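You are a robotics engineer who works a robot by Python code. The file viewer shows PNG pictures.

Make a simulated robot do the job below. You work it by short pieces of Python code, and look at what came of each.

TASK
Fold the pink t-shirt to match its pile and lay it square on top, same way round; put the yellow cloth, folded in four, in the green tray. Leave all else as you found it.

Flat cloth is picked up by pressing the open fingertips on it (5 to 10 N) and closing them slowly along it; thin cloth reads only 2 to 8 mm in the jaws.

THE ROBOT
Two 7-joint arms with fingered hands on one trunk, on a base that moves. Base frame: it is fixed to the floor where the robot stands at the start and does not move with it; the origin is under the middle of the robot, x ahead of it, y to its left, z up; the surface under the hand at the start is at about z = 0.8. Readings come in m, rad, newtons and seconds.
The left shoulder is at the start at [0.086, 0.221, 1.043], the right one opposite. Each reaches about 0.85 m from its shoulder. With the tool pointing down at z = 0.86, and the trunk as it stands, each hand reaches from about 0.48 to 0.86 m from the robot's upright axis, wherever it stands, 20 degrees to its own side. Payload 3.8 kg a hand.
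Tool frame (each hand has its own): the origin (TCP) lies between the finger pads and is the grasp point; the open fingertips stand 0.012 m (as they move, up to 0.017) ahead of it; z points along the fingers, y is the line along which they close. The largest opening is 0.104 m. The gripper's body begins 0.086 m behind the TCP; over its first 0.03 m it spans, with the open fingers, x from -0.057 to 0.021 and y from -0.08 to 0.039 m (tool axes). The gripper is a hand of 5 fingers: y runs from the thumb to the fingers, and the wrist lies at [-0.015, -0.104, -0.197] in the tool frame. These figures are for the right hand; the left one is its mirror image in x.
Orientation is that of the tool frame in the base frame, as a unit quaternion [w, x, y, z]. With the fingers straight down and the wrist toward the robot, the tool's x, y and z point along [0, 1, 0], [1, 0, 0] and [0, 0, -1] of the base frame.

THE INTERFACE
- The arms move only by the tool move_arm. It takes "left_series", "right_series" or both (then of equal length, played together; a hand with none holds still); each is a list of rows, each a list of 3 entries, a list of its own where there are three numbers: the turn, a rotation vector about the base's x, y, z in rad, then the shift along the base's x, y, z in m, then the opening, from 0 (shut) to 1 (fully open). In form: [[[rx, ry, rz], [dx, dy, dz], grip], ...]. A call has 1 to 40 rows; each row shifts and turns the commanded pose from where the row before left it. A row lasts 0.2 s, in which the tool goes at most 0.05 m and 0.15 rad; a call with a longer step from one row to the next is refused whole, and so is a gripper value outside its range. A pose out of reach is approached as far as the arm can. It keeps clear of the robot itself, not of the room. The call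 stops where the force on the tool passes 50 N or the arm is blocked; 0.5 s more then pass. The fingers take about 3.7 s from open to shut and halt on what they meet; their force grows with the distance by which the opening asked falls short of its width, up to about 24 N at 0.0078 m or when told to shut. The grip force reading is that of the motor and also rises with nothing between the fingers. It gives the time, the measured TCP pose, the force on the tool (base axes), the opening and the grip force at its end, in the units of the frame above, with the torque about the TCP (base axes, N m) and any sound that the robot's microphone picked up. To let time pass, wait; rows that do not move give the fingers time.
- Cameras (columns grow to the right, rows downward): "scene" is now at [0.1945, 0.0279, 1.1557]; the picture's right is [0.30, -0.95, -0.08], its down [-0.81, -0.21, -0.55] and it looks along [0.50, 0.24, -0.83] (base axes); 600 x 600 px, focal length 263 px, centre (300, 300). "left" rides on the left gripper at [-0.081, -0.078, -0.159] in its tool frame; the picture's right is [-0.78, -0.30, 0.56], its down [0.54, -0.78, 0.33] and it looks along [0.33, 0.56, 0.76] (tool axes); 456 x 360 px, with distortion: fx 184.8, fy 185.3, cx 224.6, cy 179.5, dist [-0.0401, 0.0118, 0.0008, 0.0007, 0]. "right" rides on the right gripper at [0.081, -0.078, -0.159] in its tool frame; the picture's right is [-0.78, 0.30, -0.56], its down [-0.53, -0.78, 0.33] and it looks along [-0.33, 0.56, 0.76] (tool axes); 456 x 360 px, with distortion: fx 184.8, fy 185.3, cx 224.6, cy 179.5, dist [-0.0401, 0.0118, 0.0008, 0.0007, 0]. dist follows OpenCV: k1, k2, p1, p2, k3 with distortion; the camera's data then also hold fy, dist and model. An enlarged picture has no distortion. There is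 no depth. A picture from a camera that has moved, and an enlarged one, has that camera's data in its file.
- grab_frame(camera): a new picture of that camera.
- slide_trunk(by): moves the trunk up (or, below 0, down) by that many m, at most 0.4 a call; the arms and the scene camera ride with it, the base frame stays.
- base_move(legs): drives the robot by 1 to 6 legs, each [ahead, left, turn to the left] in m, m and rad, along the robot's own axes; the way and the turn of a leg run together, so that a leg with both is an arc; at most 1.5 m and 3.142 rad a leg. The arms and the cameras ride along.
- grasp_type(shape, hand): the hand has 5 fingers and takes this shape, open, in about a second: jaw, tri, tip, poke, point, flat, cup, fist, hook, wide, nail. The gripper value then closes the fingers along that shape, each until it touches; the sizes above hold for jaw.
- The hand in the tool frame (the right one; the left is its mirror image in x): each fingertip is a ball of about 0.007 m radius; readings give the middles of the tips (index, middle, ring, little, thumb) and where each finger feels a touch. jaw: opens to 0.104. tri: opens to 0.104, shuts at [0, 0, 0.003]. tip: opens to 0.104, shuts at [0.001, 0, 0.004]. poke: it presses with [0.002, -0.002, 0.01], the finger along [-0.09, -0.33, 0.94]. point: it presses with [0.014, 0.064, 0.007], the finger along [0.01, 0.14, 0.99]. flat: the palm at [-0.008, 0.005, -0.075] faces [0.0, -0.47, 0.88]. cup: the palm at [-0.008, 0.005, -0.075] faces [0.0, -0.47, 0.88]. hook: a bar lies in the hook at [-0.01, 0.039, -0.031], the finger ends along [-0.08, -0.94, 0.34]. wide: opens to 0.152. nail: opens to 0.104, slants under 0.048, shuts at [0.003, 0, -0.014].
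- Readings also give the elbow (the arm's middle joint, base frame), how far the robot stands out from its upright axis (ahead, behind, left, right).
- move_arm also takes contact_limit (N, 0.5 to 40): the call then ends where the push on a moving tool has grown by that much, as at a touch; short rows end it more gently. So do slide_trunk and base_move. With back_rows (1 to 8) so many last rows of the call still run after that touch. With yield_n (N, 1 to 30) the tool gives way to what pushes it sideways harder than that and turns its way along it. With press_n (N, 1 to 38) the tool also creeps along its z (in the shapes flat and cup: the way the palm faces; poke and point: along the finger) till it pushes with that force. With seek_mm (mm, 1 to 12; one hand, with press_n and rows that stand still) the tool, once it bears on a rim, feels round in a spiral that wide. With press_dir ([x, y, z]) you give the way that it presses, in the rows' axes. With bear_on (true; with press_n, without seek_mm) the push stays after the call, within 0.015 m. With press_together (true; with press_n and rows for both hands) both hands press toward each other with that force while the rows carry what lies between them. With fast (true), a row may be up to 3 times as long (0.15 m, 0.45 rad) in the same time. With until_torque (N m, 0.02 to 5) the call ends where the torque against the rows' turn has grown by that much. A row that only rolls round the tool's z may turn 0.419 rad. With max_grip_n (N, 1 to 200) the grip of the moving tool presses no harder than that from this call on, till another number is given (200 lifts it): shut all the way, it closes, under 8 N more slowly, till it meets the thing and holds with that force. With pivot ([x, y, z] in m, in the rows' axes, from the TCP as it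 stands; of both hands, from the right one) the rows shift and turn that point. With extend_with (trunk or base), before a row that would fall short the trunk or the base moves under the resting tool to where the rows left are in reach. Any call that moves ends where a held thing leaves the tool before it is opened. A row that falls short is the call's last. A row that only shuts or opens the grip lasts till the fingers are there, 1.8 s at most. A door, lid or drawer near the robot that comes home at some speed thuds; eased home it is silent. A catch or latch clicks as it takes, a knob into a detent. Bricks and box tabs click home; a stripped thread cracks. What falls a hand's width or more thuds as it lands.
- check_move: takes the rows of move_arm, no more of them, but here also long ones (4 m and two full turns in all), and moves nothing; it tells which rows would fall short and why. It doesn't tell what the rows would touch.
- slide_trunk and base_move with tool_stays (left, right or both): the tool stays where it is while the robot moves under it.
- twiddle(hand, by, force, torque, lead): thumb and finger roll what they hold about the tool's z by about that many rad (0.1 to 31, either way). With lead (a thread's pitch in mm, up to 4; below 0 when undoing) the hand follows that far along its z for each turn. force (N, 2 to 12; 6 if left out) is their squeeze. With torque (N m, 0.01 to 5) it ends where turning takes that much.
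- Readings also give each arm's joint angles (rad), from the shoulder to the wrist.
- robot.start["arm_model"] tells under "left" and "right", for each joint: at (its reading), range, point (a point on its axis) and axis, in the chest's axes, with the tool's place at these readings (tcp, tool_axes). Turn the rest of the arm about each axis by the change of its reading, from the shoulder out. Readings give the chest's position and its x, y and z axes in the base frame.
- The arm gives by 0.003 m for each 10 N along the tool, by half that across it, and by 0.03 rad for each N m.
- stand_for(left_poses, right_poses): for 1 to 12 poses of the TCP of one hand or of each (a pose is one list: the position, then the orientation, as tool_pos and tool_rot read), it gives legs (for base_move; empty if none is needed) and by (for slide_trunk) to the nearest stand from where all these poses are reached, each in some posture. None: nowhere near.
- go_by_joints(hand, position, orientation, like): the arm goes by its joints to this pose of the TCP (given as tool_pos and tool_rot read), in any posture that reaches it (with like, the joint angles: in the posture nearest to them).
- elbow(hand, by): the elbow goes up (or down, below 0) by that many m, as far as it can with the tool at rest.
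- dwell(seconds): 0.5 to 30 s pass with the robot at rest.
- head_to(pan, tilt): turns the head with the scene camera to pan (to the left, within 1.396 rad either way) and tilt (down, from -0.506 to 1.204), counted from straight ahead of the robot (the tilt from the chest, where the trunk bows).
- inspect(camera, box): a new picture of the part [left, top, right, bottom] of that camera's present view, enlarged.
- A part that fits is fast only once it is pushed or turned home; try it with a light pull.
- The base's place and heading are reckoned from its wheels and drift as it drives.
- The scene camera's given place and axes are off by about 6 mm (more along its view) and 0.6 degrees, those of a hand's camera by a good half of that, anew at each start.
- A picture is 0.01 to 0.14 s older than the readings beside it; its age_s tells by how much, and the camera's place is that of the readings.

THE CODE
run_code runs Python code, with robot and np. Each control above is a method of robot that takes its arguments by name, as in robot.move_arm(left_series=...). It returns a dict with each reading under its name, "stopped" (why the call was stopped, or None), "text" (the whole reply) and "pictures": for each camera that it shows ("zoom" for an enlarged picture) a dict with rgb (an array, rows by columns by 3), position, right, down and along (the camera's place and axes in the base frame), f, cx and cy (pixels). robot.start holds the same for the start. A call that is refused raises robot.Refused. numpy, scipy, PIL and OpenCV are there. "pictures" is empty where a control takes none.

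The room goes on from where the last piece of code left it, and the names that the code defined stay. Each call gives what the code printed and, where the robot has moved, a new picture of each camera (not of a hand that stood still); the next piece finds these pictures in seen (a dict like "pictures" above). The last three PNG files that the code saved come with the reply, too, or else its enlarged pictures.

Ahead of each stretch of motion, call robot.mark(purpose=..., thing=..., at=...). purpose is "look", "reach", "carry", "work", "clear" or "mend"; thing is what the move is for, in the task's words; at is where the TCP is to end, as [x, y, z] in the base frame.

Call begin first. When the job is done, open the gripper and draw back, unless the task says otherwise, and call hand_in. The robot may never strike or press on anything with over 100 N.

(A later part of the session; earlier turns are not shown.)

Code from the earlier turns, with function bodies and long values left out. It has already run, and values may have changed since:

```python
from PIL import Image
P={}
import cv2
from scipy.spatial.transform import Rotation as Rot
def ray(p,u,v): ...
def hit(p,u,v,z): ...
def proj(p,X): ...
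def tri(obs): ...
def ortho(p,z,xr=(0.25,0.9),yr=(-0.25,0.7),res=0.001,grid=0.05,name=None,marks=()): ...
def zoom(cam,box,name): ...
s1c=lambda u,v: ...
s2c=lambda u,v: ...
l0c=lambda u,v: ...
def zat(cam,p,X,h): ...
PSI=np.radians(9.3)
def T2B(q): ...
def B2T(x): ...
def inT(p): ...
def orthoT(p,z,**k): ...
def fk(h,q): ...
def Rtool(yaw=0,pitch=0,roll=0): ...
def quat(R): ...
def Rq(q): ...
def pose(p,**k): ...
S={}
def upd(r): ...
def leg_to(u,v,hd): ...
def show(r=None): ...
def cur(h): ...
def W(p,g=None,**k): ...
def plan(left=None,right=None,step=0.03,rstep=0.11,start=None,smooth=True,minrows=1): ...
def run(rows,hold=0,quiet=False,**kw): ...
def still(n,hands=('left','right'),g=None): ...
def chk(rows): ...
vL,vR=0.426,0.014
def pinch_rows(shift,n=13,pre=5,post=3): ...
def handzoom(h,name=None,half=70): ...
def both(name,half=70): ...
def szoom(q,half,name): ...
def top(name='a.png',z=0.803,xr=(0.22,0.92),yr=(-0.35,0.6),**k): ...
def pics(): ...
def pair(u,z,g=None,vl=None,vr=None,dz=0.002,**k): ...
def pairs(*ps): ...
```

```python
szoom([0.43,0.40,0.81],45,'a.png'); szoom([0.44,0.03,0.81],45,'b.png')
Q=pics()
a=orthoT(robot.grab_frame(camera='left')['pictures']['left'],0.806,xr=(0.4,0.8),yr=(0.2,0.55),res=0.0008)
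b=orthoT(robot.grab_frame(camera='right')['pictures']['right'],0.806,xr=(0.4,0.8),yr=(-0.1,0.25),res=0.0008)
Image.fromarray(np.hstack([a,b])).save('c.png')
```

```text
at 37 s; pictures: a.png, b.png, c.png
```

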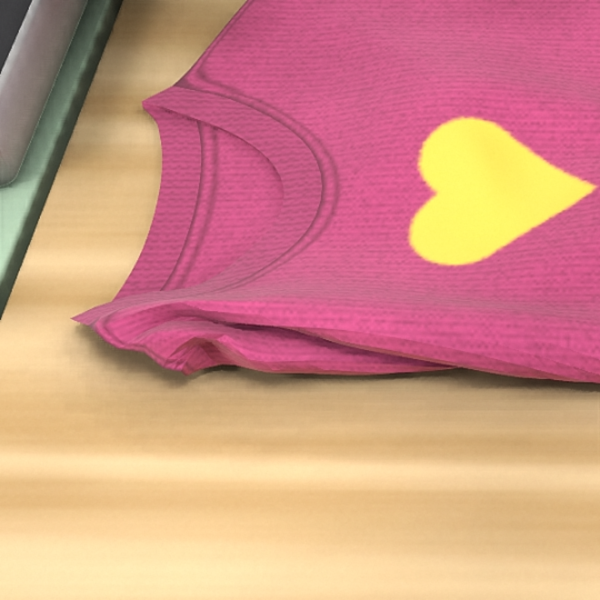

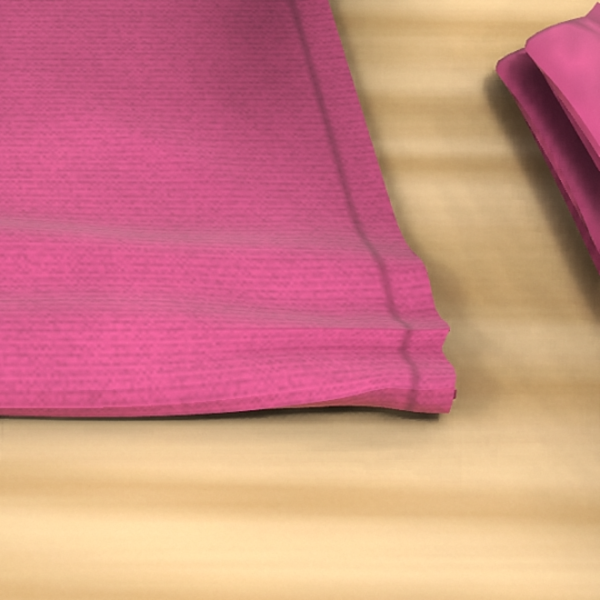

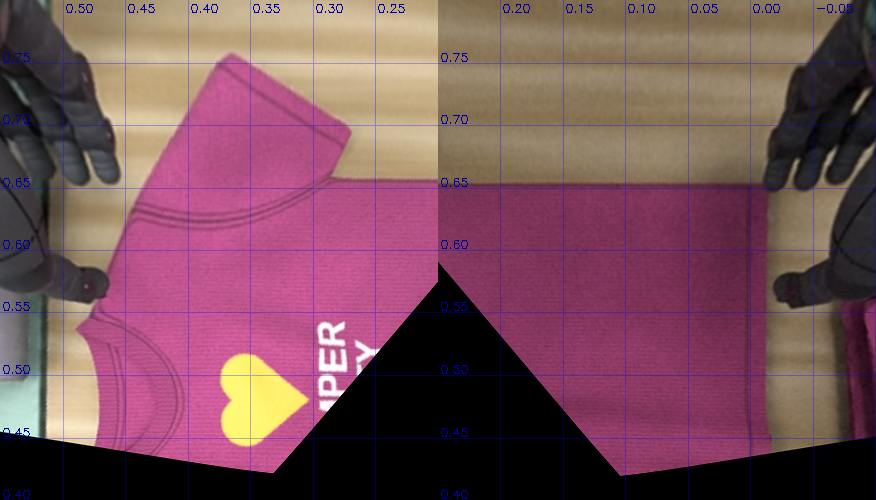

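```python
robot.mark(purpose='reach',thing='pink t-shirt, far fold line',at=list(T2B([0.577,vL,0.812])))
r=robot.base_move(legs=[[0.055,0,0]],tool_stays='both'); show(r); print(S['robot x, y, heading'])
chk(plan(**pairs(pair(0.577,0.812),pair(0.42,0.96,pitch=-10),pair(0.60,0.83,pitch=-30)),step=0.04))
p=robot.grab_frame(camera='scene')['pictures']['scene']
def tips(h):
    return np.array(S[h+'_tool_pos'])+np.array(S[h+'_fingertips'])@Rq(S[h+'_tool_rot']).T
ims=[]
for h in ('left','right'):
    z=zat('scene',p,tips(h)[4],30); im=z['rgb'].copy()
    for t in tips(h):
        u,v=proj(z,t); cv2.circle(im,(int(u),int(v)),int(0.007*z['f']/((t-z['position'])@z['along'])),(0,255,0),1)
    ims.append(im)
Image.fromarray(np.hstack(ims)).save('a.png')
a=orthoT(robot.grab_frame(camera='left')['pictures']['left'],0.803,xr=(0.4,0.8),yr=(0.2,0.55),res=0.0008)
b=orthoT(robot.grab_frame(camera='right')['pictures']['right'],0.803,xr=(0.4,0.8),yr=(-0.1,0.25),res=0.0008)
Image.fromarray(np.hstack([a,b])).save('c.png')
```

```text
stopped: None t 39.4
left T [0.5778 0.4286 0.8838] F [0.2, 0.2, 0.1] open 0.0449 gf 0.1 q [0.915, 0.641, -0.757, 1.55, 0.6, -1.257, 0.607] elbow [0.19 0.6  1.02]
right T [0.5767 0.0119 0.8862] F [0.0, -0.1, 0.2] open 0.0452 gf 0.1 q [0.948, 0.674, -0.801, 1.545, 0.641, -1.236, 0.6] elbow [ 0.19 -0.16  1.03]
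[-0.0775, 0.213, 0.159]
right hand would fall short: row 20 (row 20: the arm is stretched; short by 0.003 m and 0.0 rad; the last pose is in reach with the trunk moved by -0.1 m; with extend_with the robot looks for a place from which the rows are in reach)
left fingertips at the last pose, as now bent (base frame): [[0.548, 0.517, 0.813], [0.544, 0.533, 0.813], [0.543, 0.55, 0.817], [0.549, 0.566, 0.826], [0.494, 0.514, 0.845]]
right fingertips at the last pose, as now bent (base frame): [[0.613, 0.119, 0.814], [0.616, 0.102, 0.814], [0.621, 0.086, 0.817], [0.631, 0.072, 0.827], [0.562, 0.104, 0.846]]
at 39 s; pictures: scene, a.png, c.png
```

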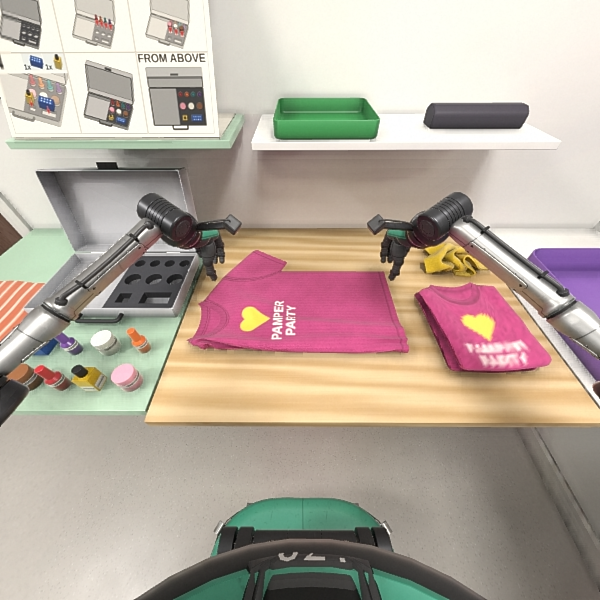

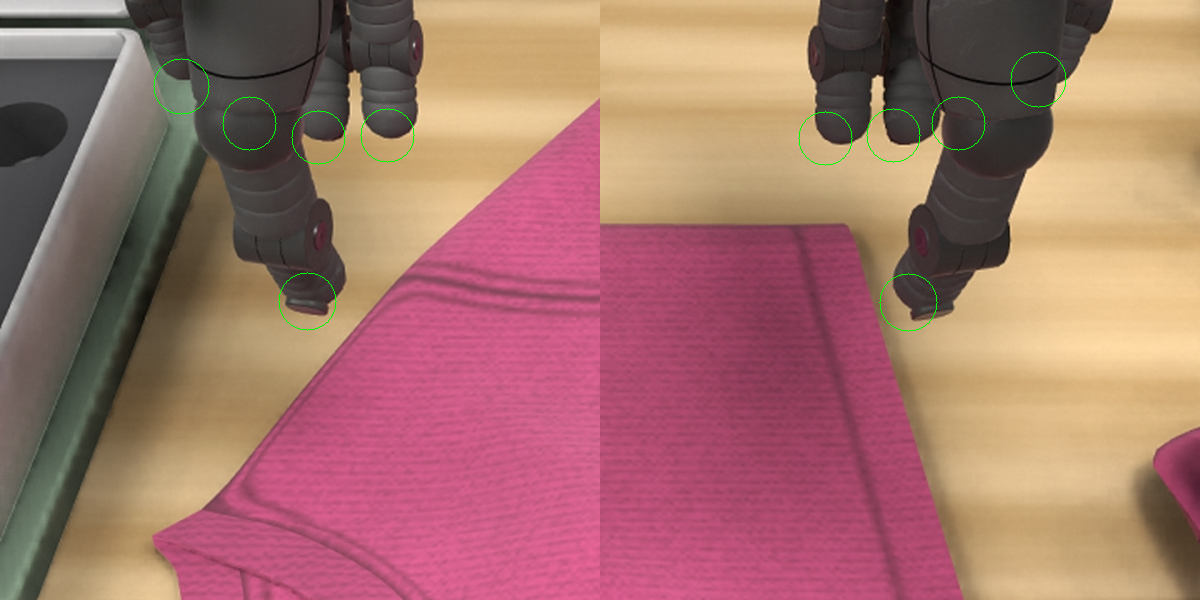

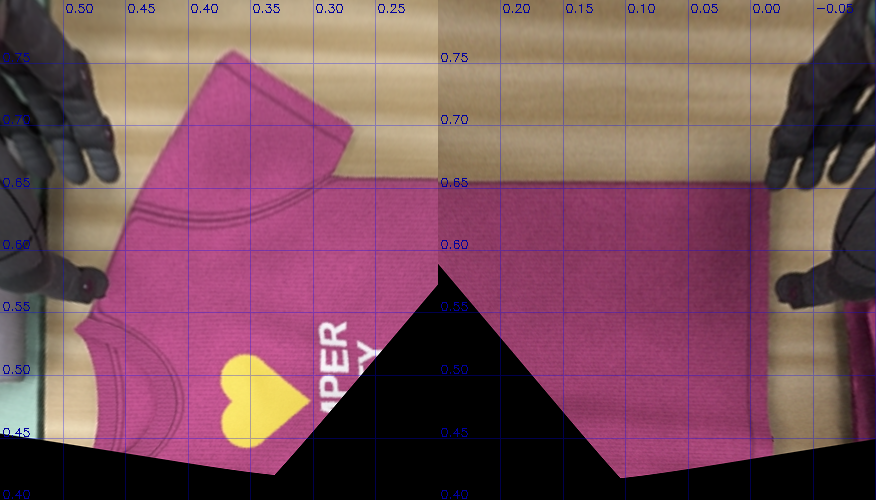

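```python
def fixs(p):
    q=dict(p)
    if 'fixed' in q: return q
    a=-2.1/262.6; b=-0.7/262.6
    R=Rot.from_rotvec(a*p['right']+b*p['down']).as_matrix()
    for k in ('right','down','along'): q[k]=R@p[k]
    q['fixed']=True
    return q
print(proj(fixs(p),tips('left')[0])-proj(p,tips('left')[0]),proj(fixs(p),tips('right')[0])-proj(p,tips('right')[0]))
def top(name='a.png',z=0.803,xr=(0.22,0.92),yr=(-0.35,0.6),**k):
    p=fixs(robot.grab_frame(camera='scene')['pictures']['scene']); orthoT(p,z,xr=xr,yr=yr,name=name,**k); return p
def pics():
    d={c:robot.grab_frame(camera=c)['pictures'][c] for c in ('scene','left','right')}; d['scene']=fixs(d['scene'])
    return {c:inT(p) for c,p in d.items()}
r=run(plan(left=[W([0.576,0.428,0.817],0.36)],right=[W([0.574,0.014,0.819],0.36)],step=0.018),quiet=True)
robot.mark(purpose='work',thing='pink t-shirt: pinch the far fold line',at=list(T2B([0.558,vL,0.81])))
r=run(pinch_rows({'left':[-0.017,0,0],'right':[-0.017,0,0]},n=10,pre=7),press_n=7)
both('c.png'); top('a.png')
```

```text
[ 0.6729 -2.1134] [ 0.8636 -2.1764]
rows 20
stopped: None t 45.9
left T [0.5583 0.4268 0.8121] F [1.5, -0.6, 7.8] open 0.0055 gf 23.8 q [0.773, 0.642, -0.782, 1.541, 0.499, -1.119, 0.656] elbow [0.17 0.6  1.  ]
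right T [0.5573 0.014  0.8144] F [1.6, -0.6, 7.1] open 0.007 gf 24.0 q [0.803, 0.677, -0.82, 1.539, 0.543, -1.096, 0.663] elbow [ 0.16 -0.16  1.01]
["left joints allow a turn about the tool's z of: [1.571, -1.92]", "right joints allow a turn about the tool's z of: [1.92, -1.571]"]
at 47 s; pictures: scene, right, left, c.png, a.png
```

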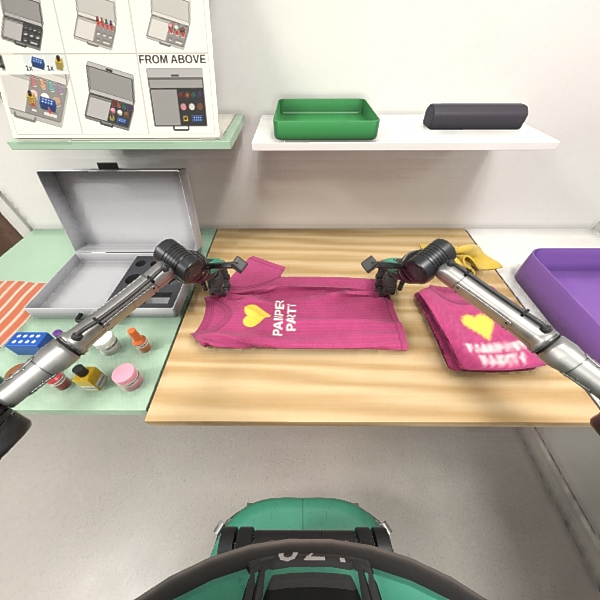

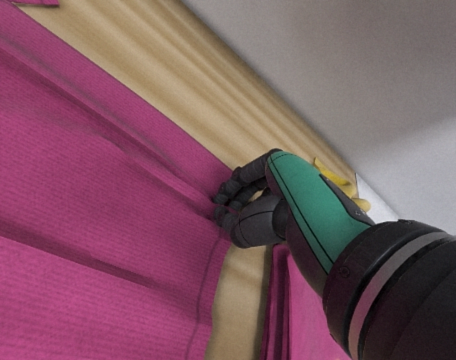

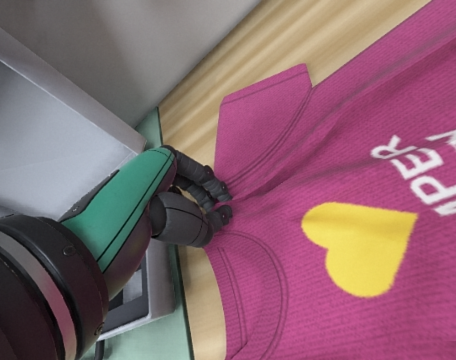

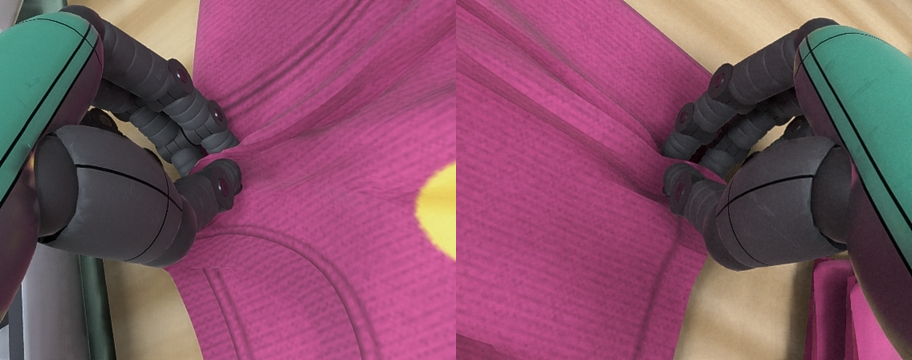

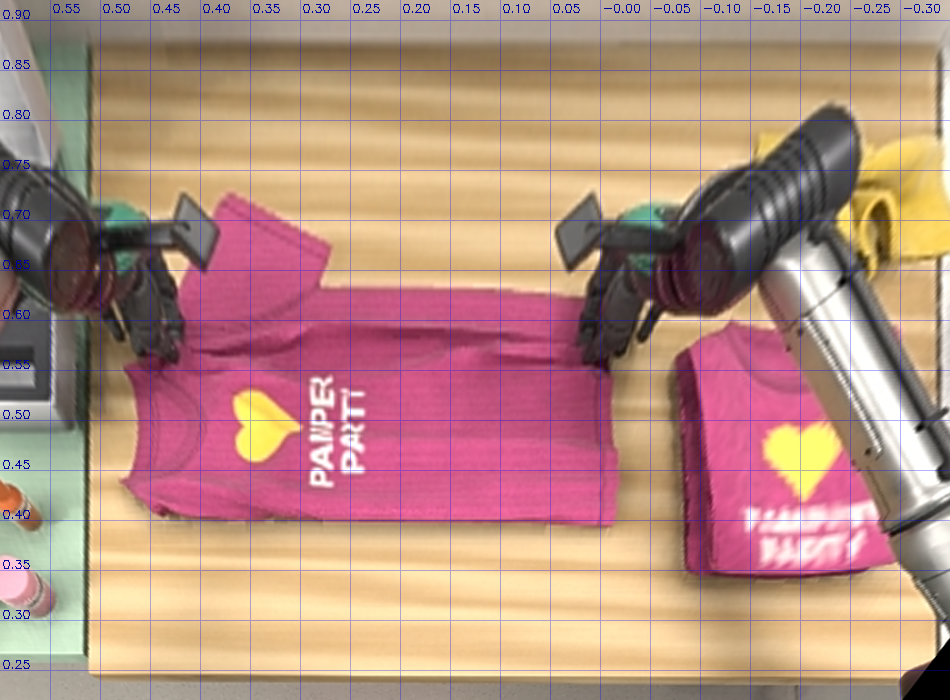

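```python
rows=plan(**pairs(pair(0.545,0.845,vl=0.4285,vr=0.012),pair(0.475,0.925,vl=0.429,vr=0.011,pitch=-10),pair(0.428,0.966,vl=0.429,vr=0.011,pitch=-18)),step=0.02)
chk(rows)
robot.mark(purpose='work',thing='pink t-shirt: turn the far side under',at=list(T2B([0.428,vL,0.966])))
r=run(rows)
both('c.png',half=110); szoom([0.45,0.22,0.86],150,'b.png')
```

```text
every row is in reach
left fingertips at the last pose, as now bent (base frame): [[0.363, 0.485, 0.953], [0.356, 0.505, 0.955], [0.352, 0.521, 0.959], [0.355, 0.536, 0.97], [0.352, 0.489, 0.962]]
right fingertips at the last pose, as now bent (base frame): [[0.429, 0.089, 0.955], [0.431, 0.07, 0.956], [0.43, 0.054, 0.961], [0.437, 0.039, 0.973], [0.419, 0.082, 0.965]]
rows 11
stopped: None t 49.3
left T [0.4275 0.4294 0.9606] F [-0.2, -0.2, 0.1] open 0.0031 gf 23.5 q [0.887, 0.789, -0.607, 1.972, 0.916, -1.82, 0.735] elbow [0.17 0.64 1.04]
right T [0.4269 0.011  0.9631] F [0.1, 0.2, 0.0] open 0.0016 gf 23.9 q [0.927, 0.841, -0.651, 1.963, 0.969, -1.782, 0.73] elbow [ 0.16 -0.2   1.05]
["left joints allow a turn about the tool's z of: [2.443, -2.443]", "right joints allow a turn about the tool's z of: [2.443, -2.443]"]
at 50 s; pictures: scene, right, left, c.png, b.png
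```

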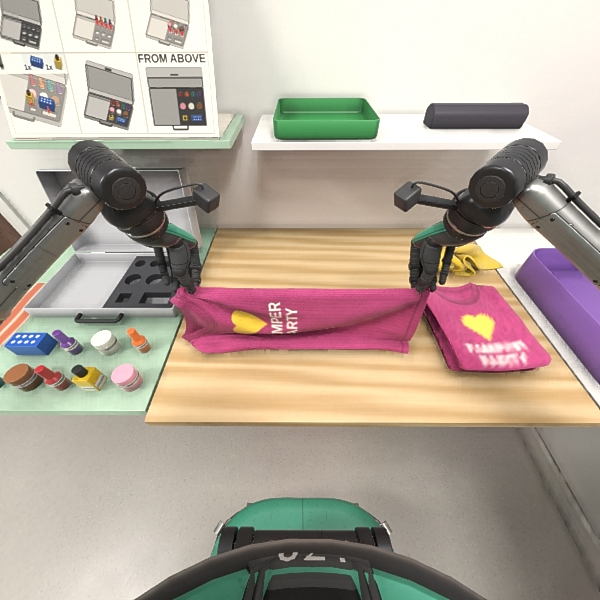

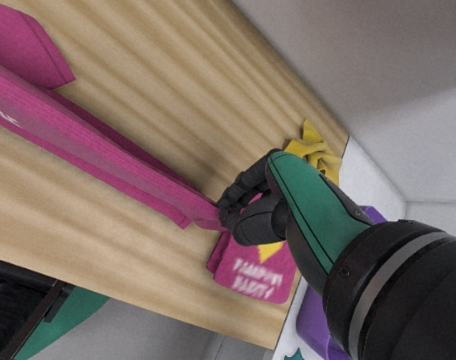

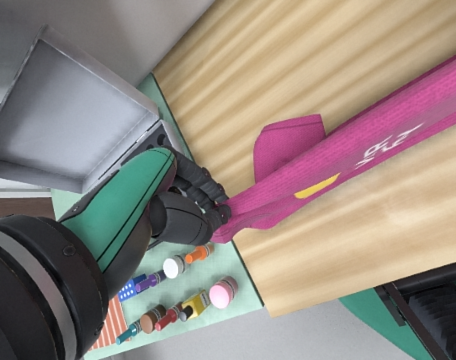

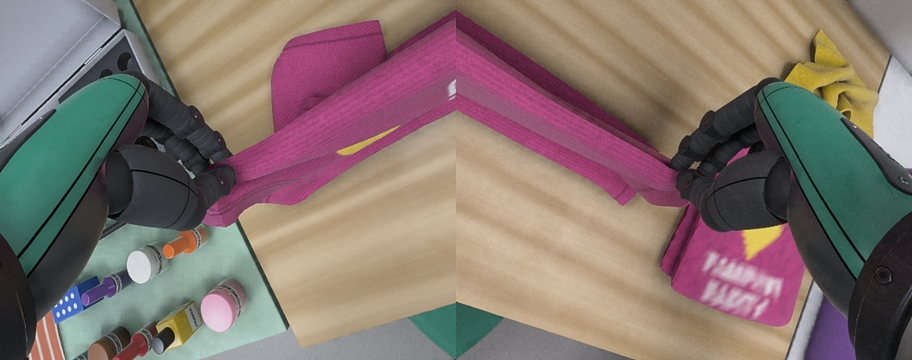

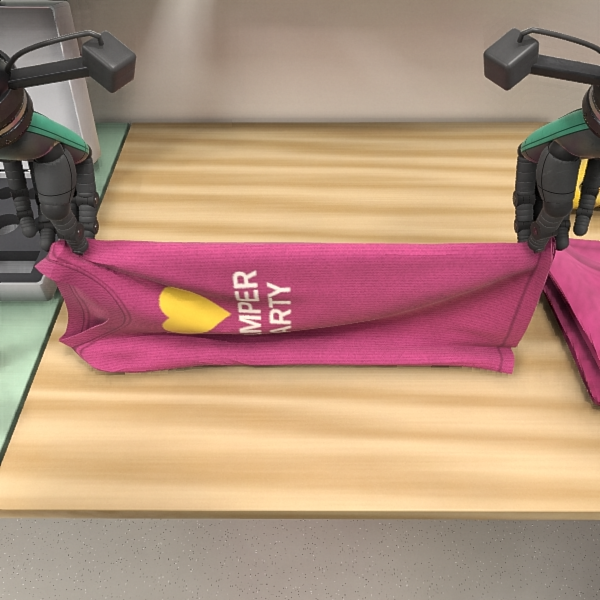

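```python
Q=pics()
print(hit(Q['left'],262,126,0.803),hit(Q['left'],321,114,0.803),hit(Q['right'],75,80,0.803),hit(Q['right'],30,10,0.803))
print(tri([(Q['left'],321,114),(Q['right'],75,80)]))
Image.fromarray(robot.inspect(camera='left',box=[210,80,400,230])['pictures']['zoom']['rgb']).resize((912,720),Image.BICUBIC).save('a.png')
Image.fromarray(robot.inspect(camera='right',box=[0,0,240,240])['pictures']['zoom']['rgb']).resize((912,720),Image.BICUBIC).save('b.png')
```

```text
[0.5546 0.3563 0.803 ] [0.5085 0.2682 0.803 ] [0.5039 0.257  0.803 ] [0.5521 0.3505 0.803 ]
(array([0.5109, 0.2647, 0.7879]), [[0.8, 1.1], [0.8, -1.2]])
at 51 s; pictures: a.png, b.png
```

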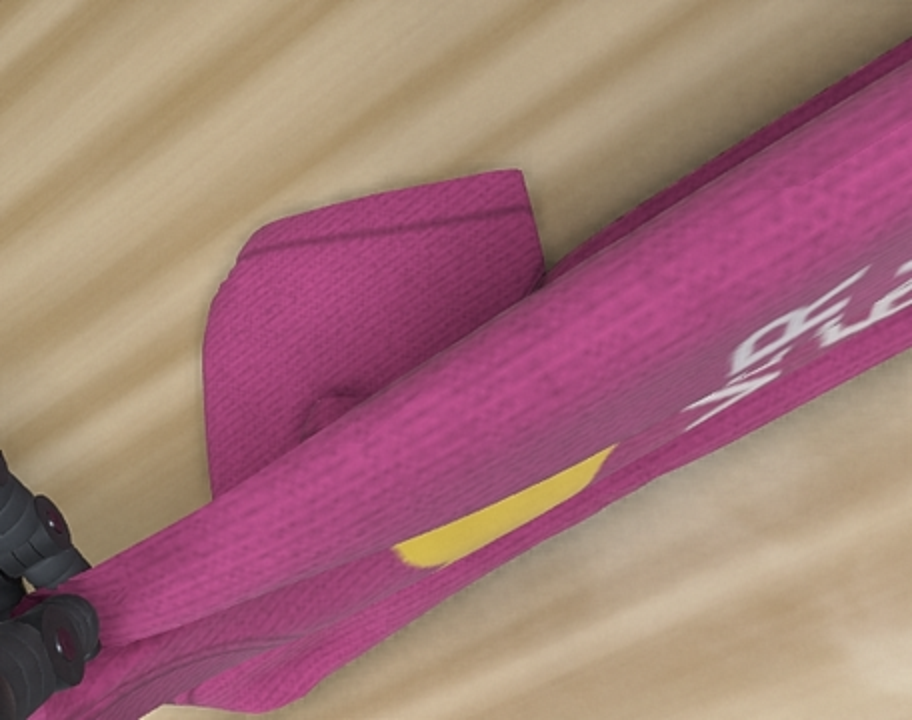

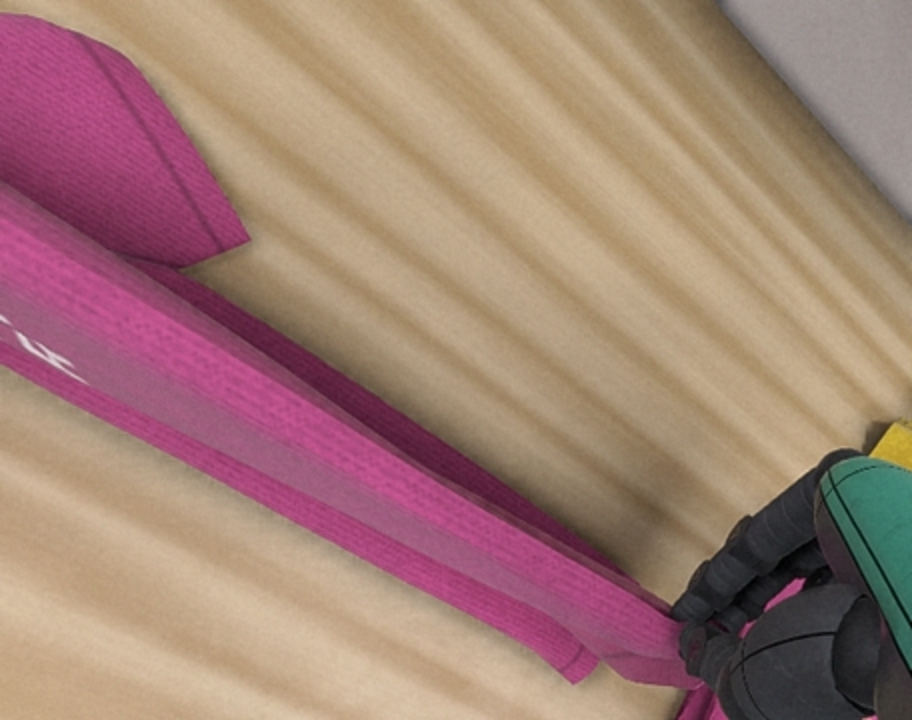

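```python
k=dict(vl=0.429,vr=0.011)
rows=plan(**pairs(pair(0.445,0.937,pitch=-22,**k),pair(0.478,0.897,pitch=-27,**k),pair(0.503,0.860,pitch=-30,**k),pair(0.535,0.840,pitch=-30,**k),pair(0.572,0.826,pitch=-30,**k)),step=0.014)
chk(rows)
robot.mark(purpose='work',thing='pink t-shirt: turn the far side under',at=list(T2B([0.572,vL,0.826])))
r=run(rows)
both('c.png',half=110); szoom([0.5,0.22,0.82],140,'b.png'); top('a.png')
```

```text
every row is in reach
left fingertips at the last pose, as now bent (base frame): [[0.503, 0.512, 0.815], [0.496, 0.527, 0.822], [0.493, 0.544, 0.824], [0.498, 0.559, 0.834], [0.495, 0.513, 0.826]]
right fingertips at the last pose, as now bent (base frame): [[0.569, 0.106, 0.818], [0.571, 0.091, 0.819], [0.569, 0.077, 0.826], [0.58, 0.063, 0.836], [0.564, 0.1, 0.829]]
rows 15
stopped: None t 54.0
left T [0.5716 0.4292 0.8253] F [-0.2, -0.4, 0.5] open 0.0031 gf 24.1 q [1.183, 0.298, -0.803, 0.763, 0.791, -1.484, 0.269] elbow [0.26 0.51 1.06]
right T [0.5718 0.0107 0.8278] F [-0.4, 0.5, -0.1] open 0.0012 gf 23.6 q [1.208, 0.312, -0.843, 0.744, 0.833, -1.468, 0.253] elbow [ 0.26 -0.07  1.07]
["left joints allow a turn about the tool's z of: [0.524, -0.698]", "right joints allow a turn about the tool's z of: [0.698, -0.524]"]
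at 54 s; pictures: scene, right, left, c.png, b.png, a.png
```

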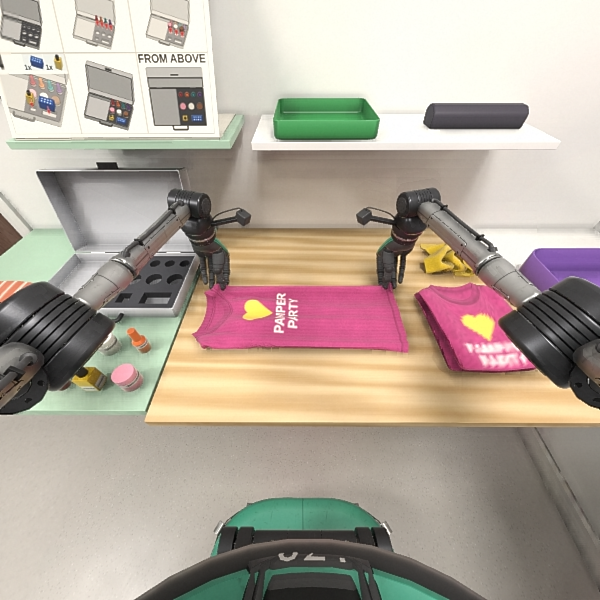

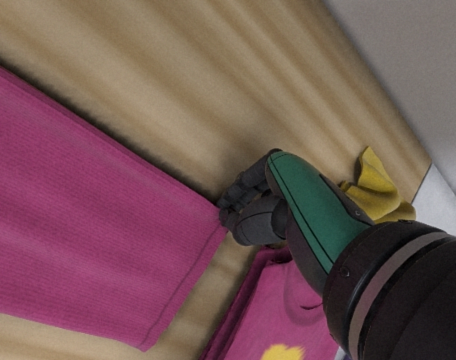

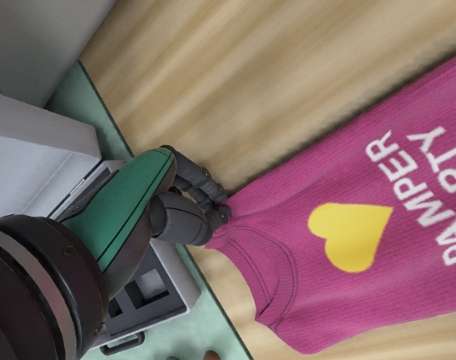

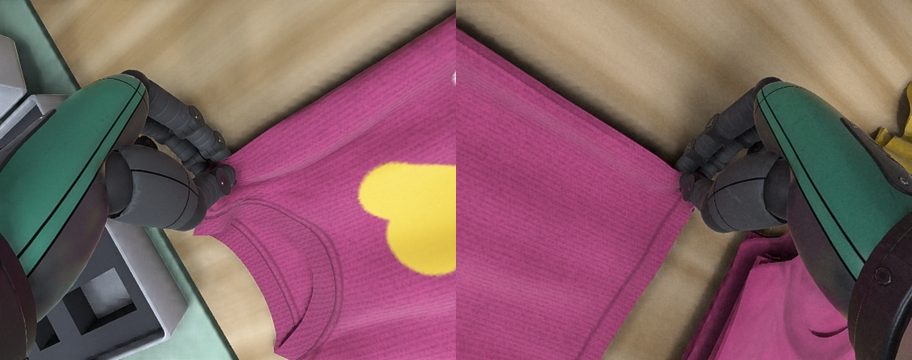

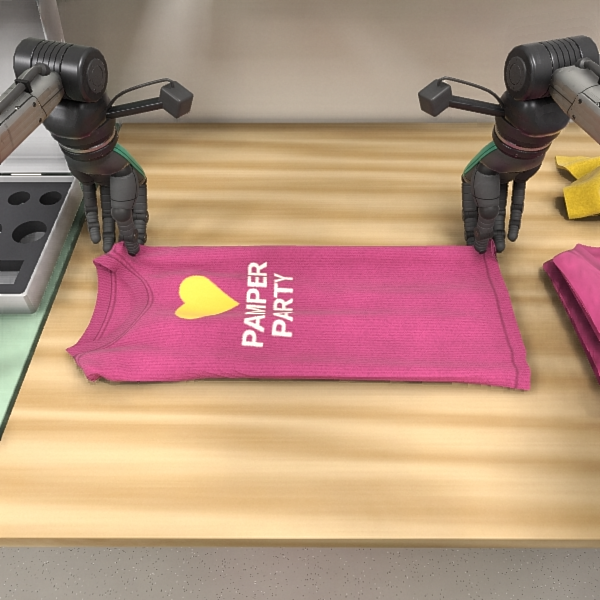

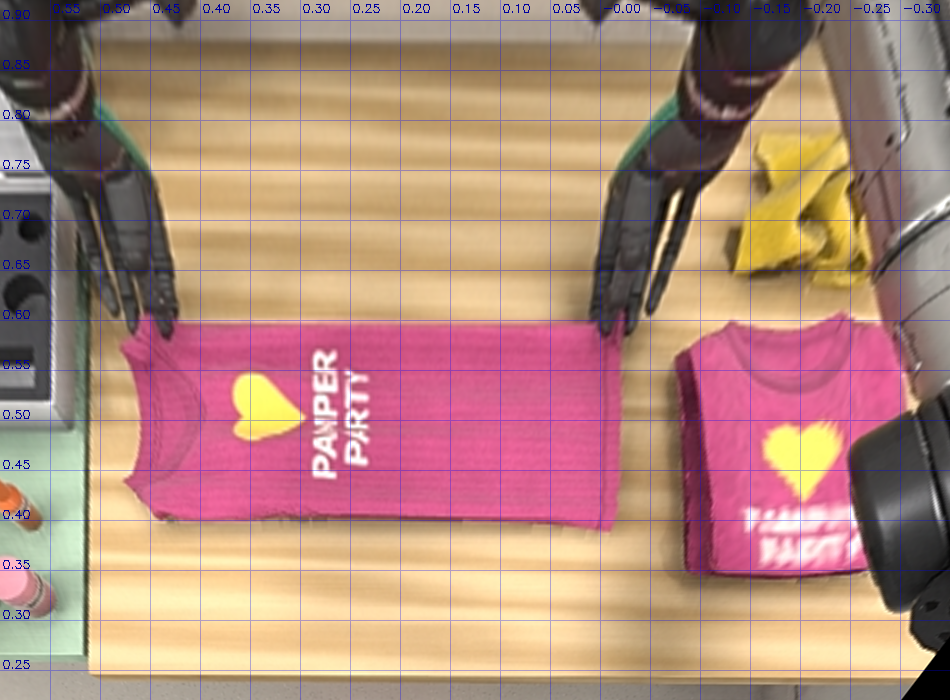

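```python
k=dict(vl=0.429,vr=0.011)
rows=plan(**pairs(pair(0.583,0.826,0.0,pitch=-28,**k),pair(0.584,0.827,0.15,pitch=-27,**k),pair(0.588,0.833,0.33,pitch=-22,**k),pair(0.595,0.875,0.40,pitch=-8,**k),pair(0.57,0.91,0.40,pitch=0,**k)),step=0.015)
chk(rows)
robot.mark(purpose='clear',thing='pink t-shirt',at=list(T2B([0.57,vL,0.91])))
r=run(rows)
szoom([0.5,0.22,0.82],125,'b.png'); top('a.png')
```

```text
every row is in reach
left fingertips at the last pose, as now bent (base frame): [[0.506, 0.512, 0.906], [0.497, 0.527, 0.909], [0.492, 0.543, 0.911], [0.492, 0.558, 0.923], [0.494, 0.512, 0.911]]
right fingertips at the last pose, as now bent (base frame): [[0.572, 0.107, 0.907], [0.573, 0.092, 0.907], [0.568, 0.077, 0.912], [0.573, 0.062, 0.924], [0.563, 0.1, 0.913]]
rows 13
stopped: None t 57.9
left T [0.5702 0.429  0.9103] F [-0.1, 0.5, 0.3] open 0.0417 gf 0.0 q [0.939, 0.668, -0.747, 1.611, 0.628, -1.318, 0.62] elbow [0.19 0.61 1.03]
right T [0.5698 0.0109 0.9129] F [0.0, -0.2, -0.1] open 0.0402 gf 0.0 q [0.976, 0.698, -0.787, 1.597, 0.675, -1.297, 0.614] elbow [ 0.19 -0.17  1.04]
["left joints allow a turn about the tool's z of: [1.745, -1.92]", "right joints allow a turn about the tool's z of: [1.92, -1.745]"]
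at 58 s; pictures: scene, right, left, b.png, a.png
```

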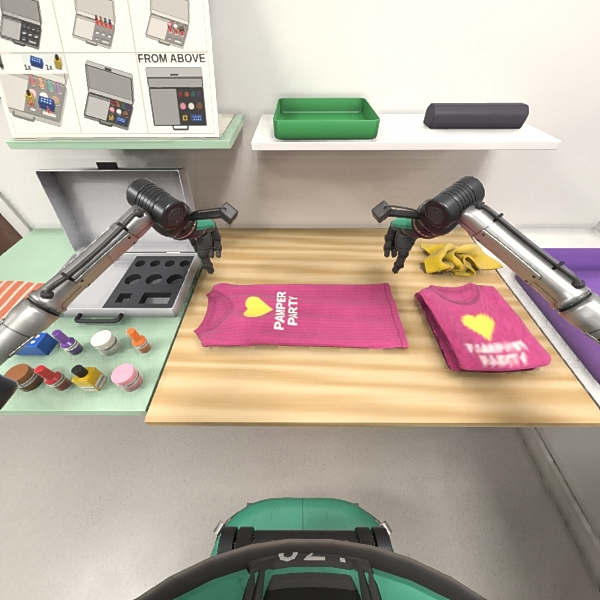

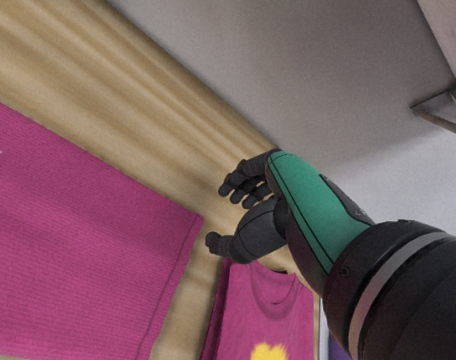

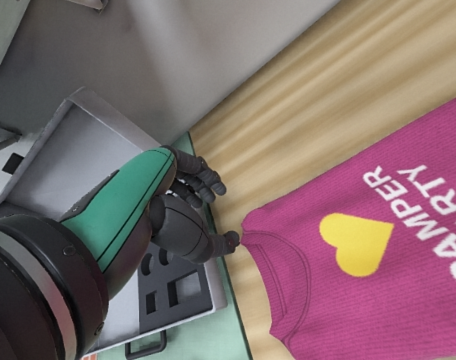

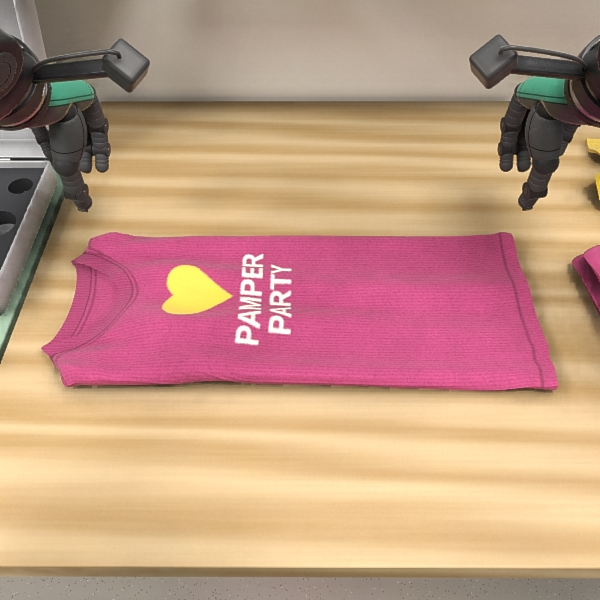

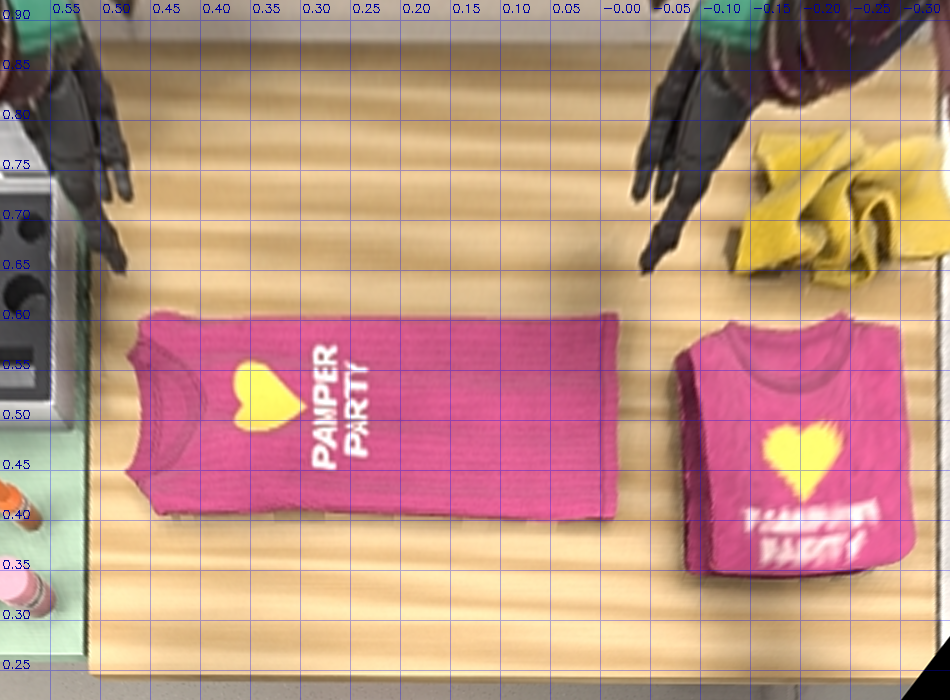

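```python
P['s5']=fixs(robot.grab_frame(camera='scene')['pictures']['scene'])
s1=inT(fixs(P['s1']));s2=inT(fixs(P['s2']));s4=inT(fixs(P['s4']));s5=inT(P['s5']);r4=inT(P['r4']);l4=inT(P['l4']);r0=inT(P['r0'])
print('shelf R corner top',tri([(s1,518.7,318.3),(s2,279,109.5),(r0,276,33),(s4,543,134),(s5,559.5,143)]))
print('shelf L corner top',tri([(s4,254,135),(s5,251,144),(l4,228,41)]))
def basepose():
    x,y,th=S['robot x, y, heading']; q=B2T([x,y,0]); return q[0],q[1],np.degrees(th-PSI)
print(basepose())
def virt(w,b1,b0=None):
    b0=b0 or basepose()
    R=Rot.from_euler('z',b0[2]-b1[2],degrees=True).as_matrix()
    return (R@(w[0]-[b1[0],b1[1],0])+[b0[0],b0[1],0],R@w[1],w[2])
def duo(c,ang,half=0.078,pl=0,pr=0,g=None,roll=0):
    """c: midpoint; ang: 0 = as picked up, -90 = as laid on the pile"""
    e=np.array([np.cos(np.radians(ang)),np.sin(np.radians(ang)),0]); c=np.array(c,float)
    return W(c-half*e,g,yaw=-90+ang,pitch=pl),W(c+half*e+[0,0,0.002],g,yaw=90+ang,pitch=pr)
vm=0.218
pre=[(W([0.47,0.33,0.90],yaw=-45),W([0.575,0.11,0.90],yaw=45)),duo([0.499,vm,0.87],0),duo([0.499,vm,0.815],0),duo([0.47,vm+0.02,1.08],0,pl=-15,pr=10)]
for b1 in [(-0.09,0.15,-30),(-0.10,0.08,-20)]:
    post=[duo([0.46,0.02,1.09],-60,pl=-30,pr=20),duo([0.52,-0.17,1.09],-86,pl=-45,pr=30),duo([0.61,-0.167,1.075],-86,pl=-45,pr=35),duo([0.48,-0.176,0.96],-86,pl=-45,pr=35),duo([0.355,-0.185,0.86],-86,pl=-45,pr=35),duo([0.31,-0.185,0.92],-86,pl=-40,pr=30)]
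    post=[(virt(a,b1),virt(b,b1)) for a,b in post]
    print(b1); chk(plan(**pairs(*(pre+post)),step=0.045,rstep=0.14))
```

```text
shelf R corner top (array([ 0.6705, -0.2904,  1.1293]), [[0.3, 1.5], [0.4, 0.6], [0.2, -1.6], [0.4, -0.6], [0.4, -0.6]])
shelf L corner top (array([0.6733, 0.3233, 1.1275]), [[0.2, -0.2], [0.0, -0.2], [0.1, 0.6]])
(np.float64(-0.042059704126511645), np.float64(0.22272456373016042), np.float64(-0.1899710574199109))
(-0.09, 0.15, -30)
left hand would fall short: row 19, 20, 21 (row 19: the arm is stretched; short by 0.012 m and 0.017 rad; another posture of the arm reaches the last pose; with extend_with the robot looks for a place from which the rows are in reach)
left fingertips at the last pose, as now bent (base frame): [[0.373, 0.254, 0.899], [0.385, 0.241, 0.899], [0.395, 0.227, 0.902], [0.398, 0.21, 0.91], [0.409, 0.279, 0.937]]
right fingertips at the last pose, as now bent (base frame): [[0.513, 0.171, 0.932], [0.524, 0.158, 0.931], [0.534, 0.146, 0.934], [0.543, 0.131, 0.947], [0.481, 0.132, 0.904]]
(-0.1, 0.08, -20)
left hand would fall short: row 20, 21, 22 (row 20: the arm is stretched; short by 0.042 m and 0.0 rad; another posture of the arm reaches the last pose; with extend_with the robot looks for a place from which the rows are in reach)
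left fingertips at the last pose, as now bent (base frame): [[0.348, 0.241, 0.899], [0.357, 0.227, 0.899], [0.364, 0.211, 0.902], [0.364, 0.193, 0.91], [0.387, 0.259, 0.937]]
right fingertips at the last pose, as now bent (base frame): [[0.471, 0.135, 0.932], [0.48, 0.12, 0.932], [0.488, 0.107, 0.935], [0.493, 0.091, 0.947], [0.433, 0.103, 0.904]]
at 58 s; pictures: scene
```

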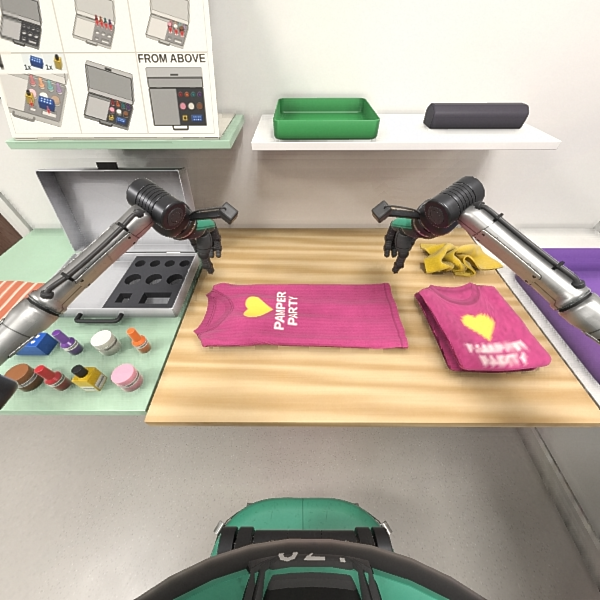

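```python
for b1 in [(-0.05,0.13,-30),(-0.03,0.15,-30),(-0.04,0.10,-25)]:
    post=[duo([0.46,0.02,1.09],-60,pl=-30,pr=20),duo([0.52,-0.17,1.09],-86,pl=-45,pr=30),duo([0.615,-0.167,1.075],-86,pl=-48,pr=32),duo([0.48,-0.176,0.96],-86,pl=-45,pr=32),duo([0.35,-0.185,0.855],-86,pl=-42,pr=32),duo([0.31,-0.185,0.92],-86,pl=-35,pr=25)]
    post=[(virt(a,b1),virt(b,b1)) for a,b in post]
    print(b1); chk(plan(**pairs(*(pre+post)),step=0.045,rstep=0.14))
a=orthoT(robot.grab_frame(camera='left')['pictures']['left'],0.808,xr=(0.35,0.7),yr=(0.15,0.55),res=0.0008)
b=orthoT(robot.grab_frame(camera='right')['pictures']['right'],0.808,xr=(0.35,0.7),yr=(-0.1,0.3),res=0.0008)
Image.fromarray(np.hstack([a,b])).save('c.png')
top('a.png',z=0.81,xr=(0.35,0.7),yr=(-0.1,0.55),res=0.0007)
```

```text
(-0.05, 0.13, -30)
every row is in reach
left fingertips at the last pose, as now bent (base frame): [[0.328, 0.243, 0.901], [0.34, 0.23, 0.901], [0.35, 0.216, 0.904], [0.354, 0.2, 0.913], [0.366, 0.27, 0.934]]
right fingertips at the last pose, as now bent (base frame): [[0.47, 0.162, 0.93], [0.481, 0.149, 0.929], [0.491, 0.137, 0.933], [0.5, 0.123, 0.946], [0.436, 0.122, 0.907]]
(-0.03, 0.15, -30)
every row is in reach
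left fingertips at the last pose, as now bent (base frame): [[0.325, 0.215, 0.901], [0.337, 0.202, 0.901], [0.347, 0.188, 0.904], [0.351, 0.171, 0.913], [0.363, 0.242, 0.934]]
right fingertips at the last pose, as now bent (base frame): [[0.467, 0.134, 0.93], [0.478, 0.121, 0.929], [0.488, 0.109, 0.933], [0.497, 0.095, 0.946], [0.433, 0.094, 0.907]]
(-0.04, 0.1, -25)
every row is in reach
left fingertips at the last pose, as now bent (base frame): [[0.304, 0.226, 0.901], [0.314, 0.213, 0.901], [0.323, 0.198, 0.904], [0.326, 0.181, 0.913], [0.344, 0.25, 0.935]]
right fingertips at the last pose, as now bent (base frame): [[0.438, 0.134, 0.93], [0.448, 0.12, 0.929], [0.458, 0.107, 0.932], [0.465, 0.092, 0.946], [0.401, 0.097, 0.906]]
at 58 s; pictures: scene, c.png, a.png
```

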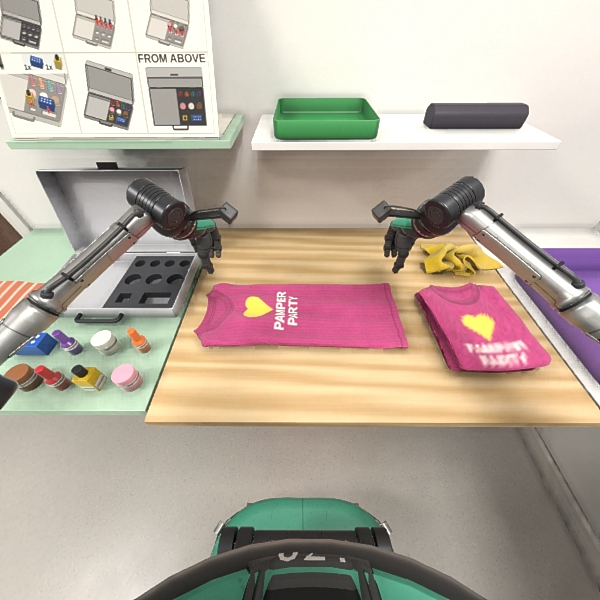

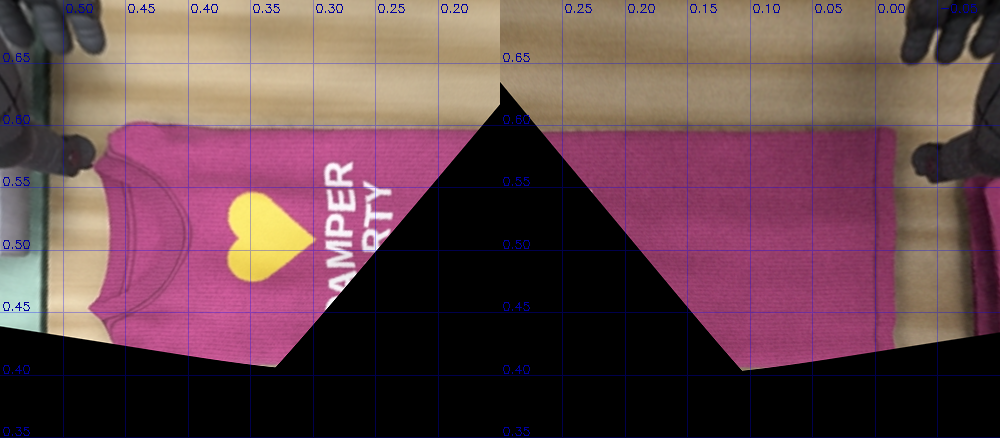

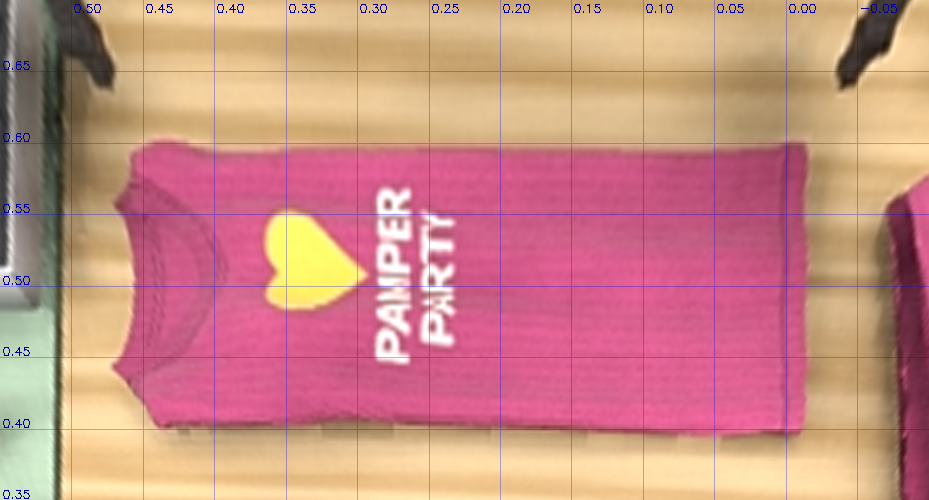

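```python
vm=0.221; HALF=0.077; uc=0.497
rows=plan(**pairs((W([0.47,0.33,0.90],0.42,yaw=-45),W([0.574,0.11,0.90],0.42,yaw=45)),duo([uc,vm,0.86],0,HALF,g=0.42),duo([uc,vm,0.822],0,HALF,g=0.42)),step=0.03,rstep=0.13)
robot.mark(purpose='reach',thing='pink t-shirt, middle of the strip',at=list(T2B([0.42,vm,0.815])))
r=run(rows)
both('c.png',half=110); top('a.png',z=0.81,xr=(0.3,0.7),yr=(-0.1,0.55),res=0.0007)
```

```text
rows 14
stopped: None t 61.5
left T [0.4204 0.2205 0.8219] F [-0.2, 0.3, 0.2] open 0.0433 gf 0.0 q [0.89, 0.468, -0.981, 1.569, 1.314, -1.215, -0.775] elbow [0.2  0.56 1.  ]
right T [0.572  0.2201 0.824 ] F [0.3, -0.3, -0.1] open 0.0425 gf 0.1 q [1.37, -0.117, -0.932, 0.154, 1.532, -1.26, -1.508] elbow [0.27 0.06 1.11]
["left joints allow a turn about the tool's z of: [1.92, -2.443]", "right joints allow a turn about the tool's z of: [0.0, 0.0]"]
at 62 s; pictures: scene, right, left, c.png, a.png
```

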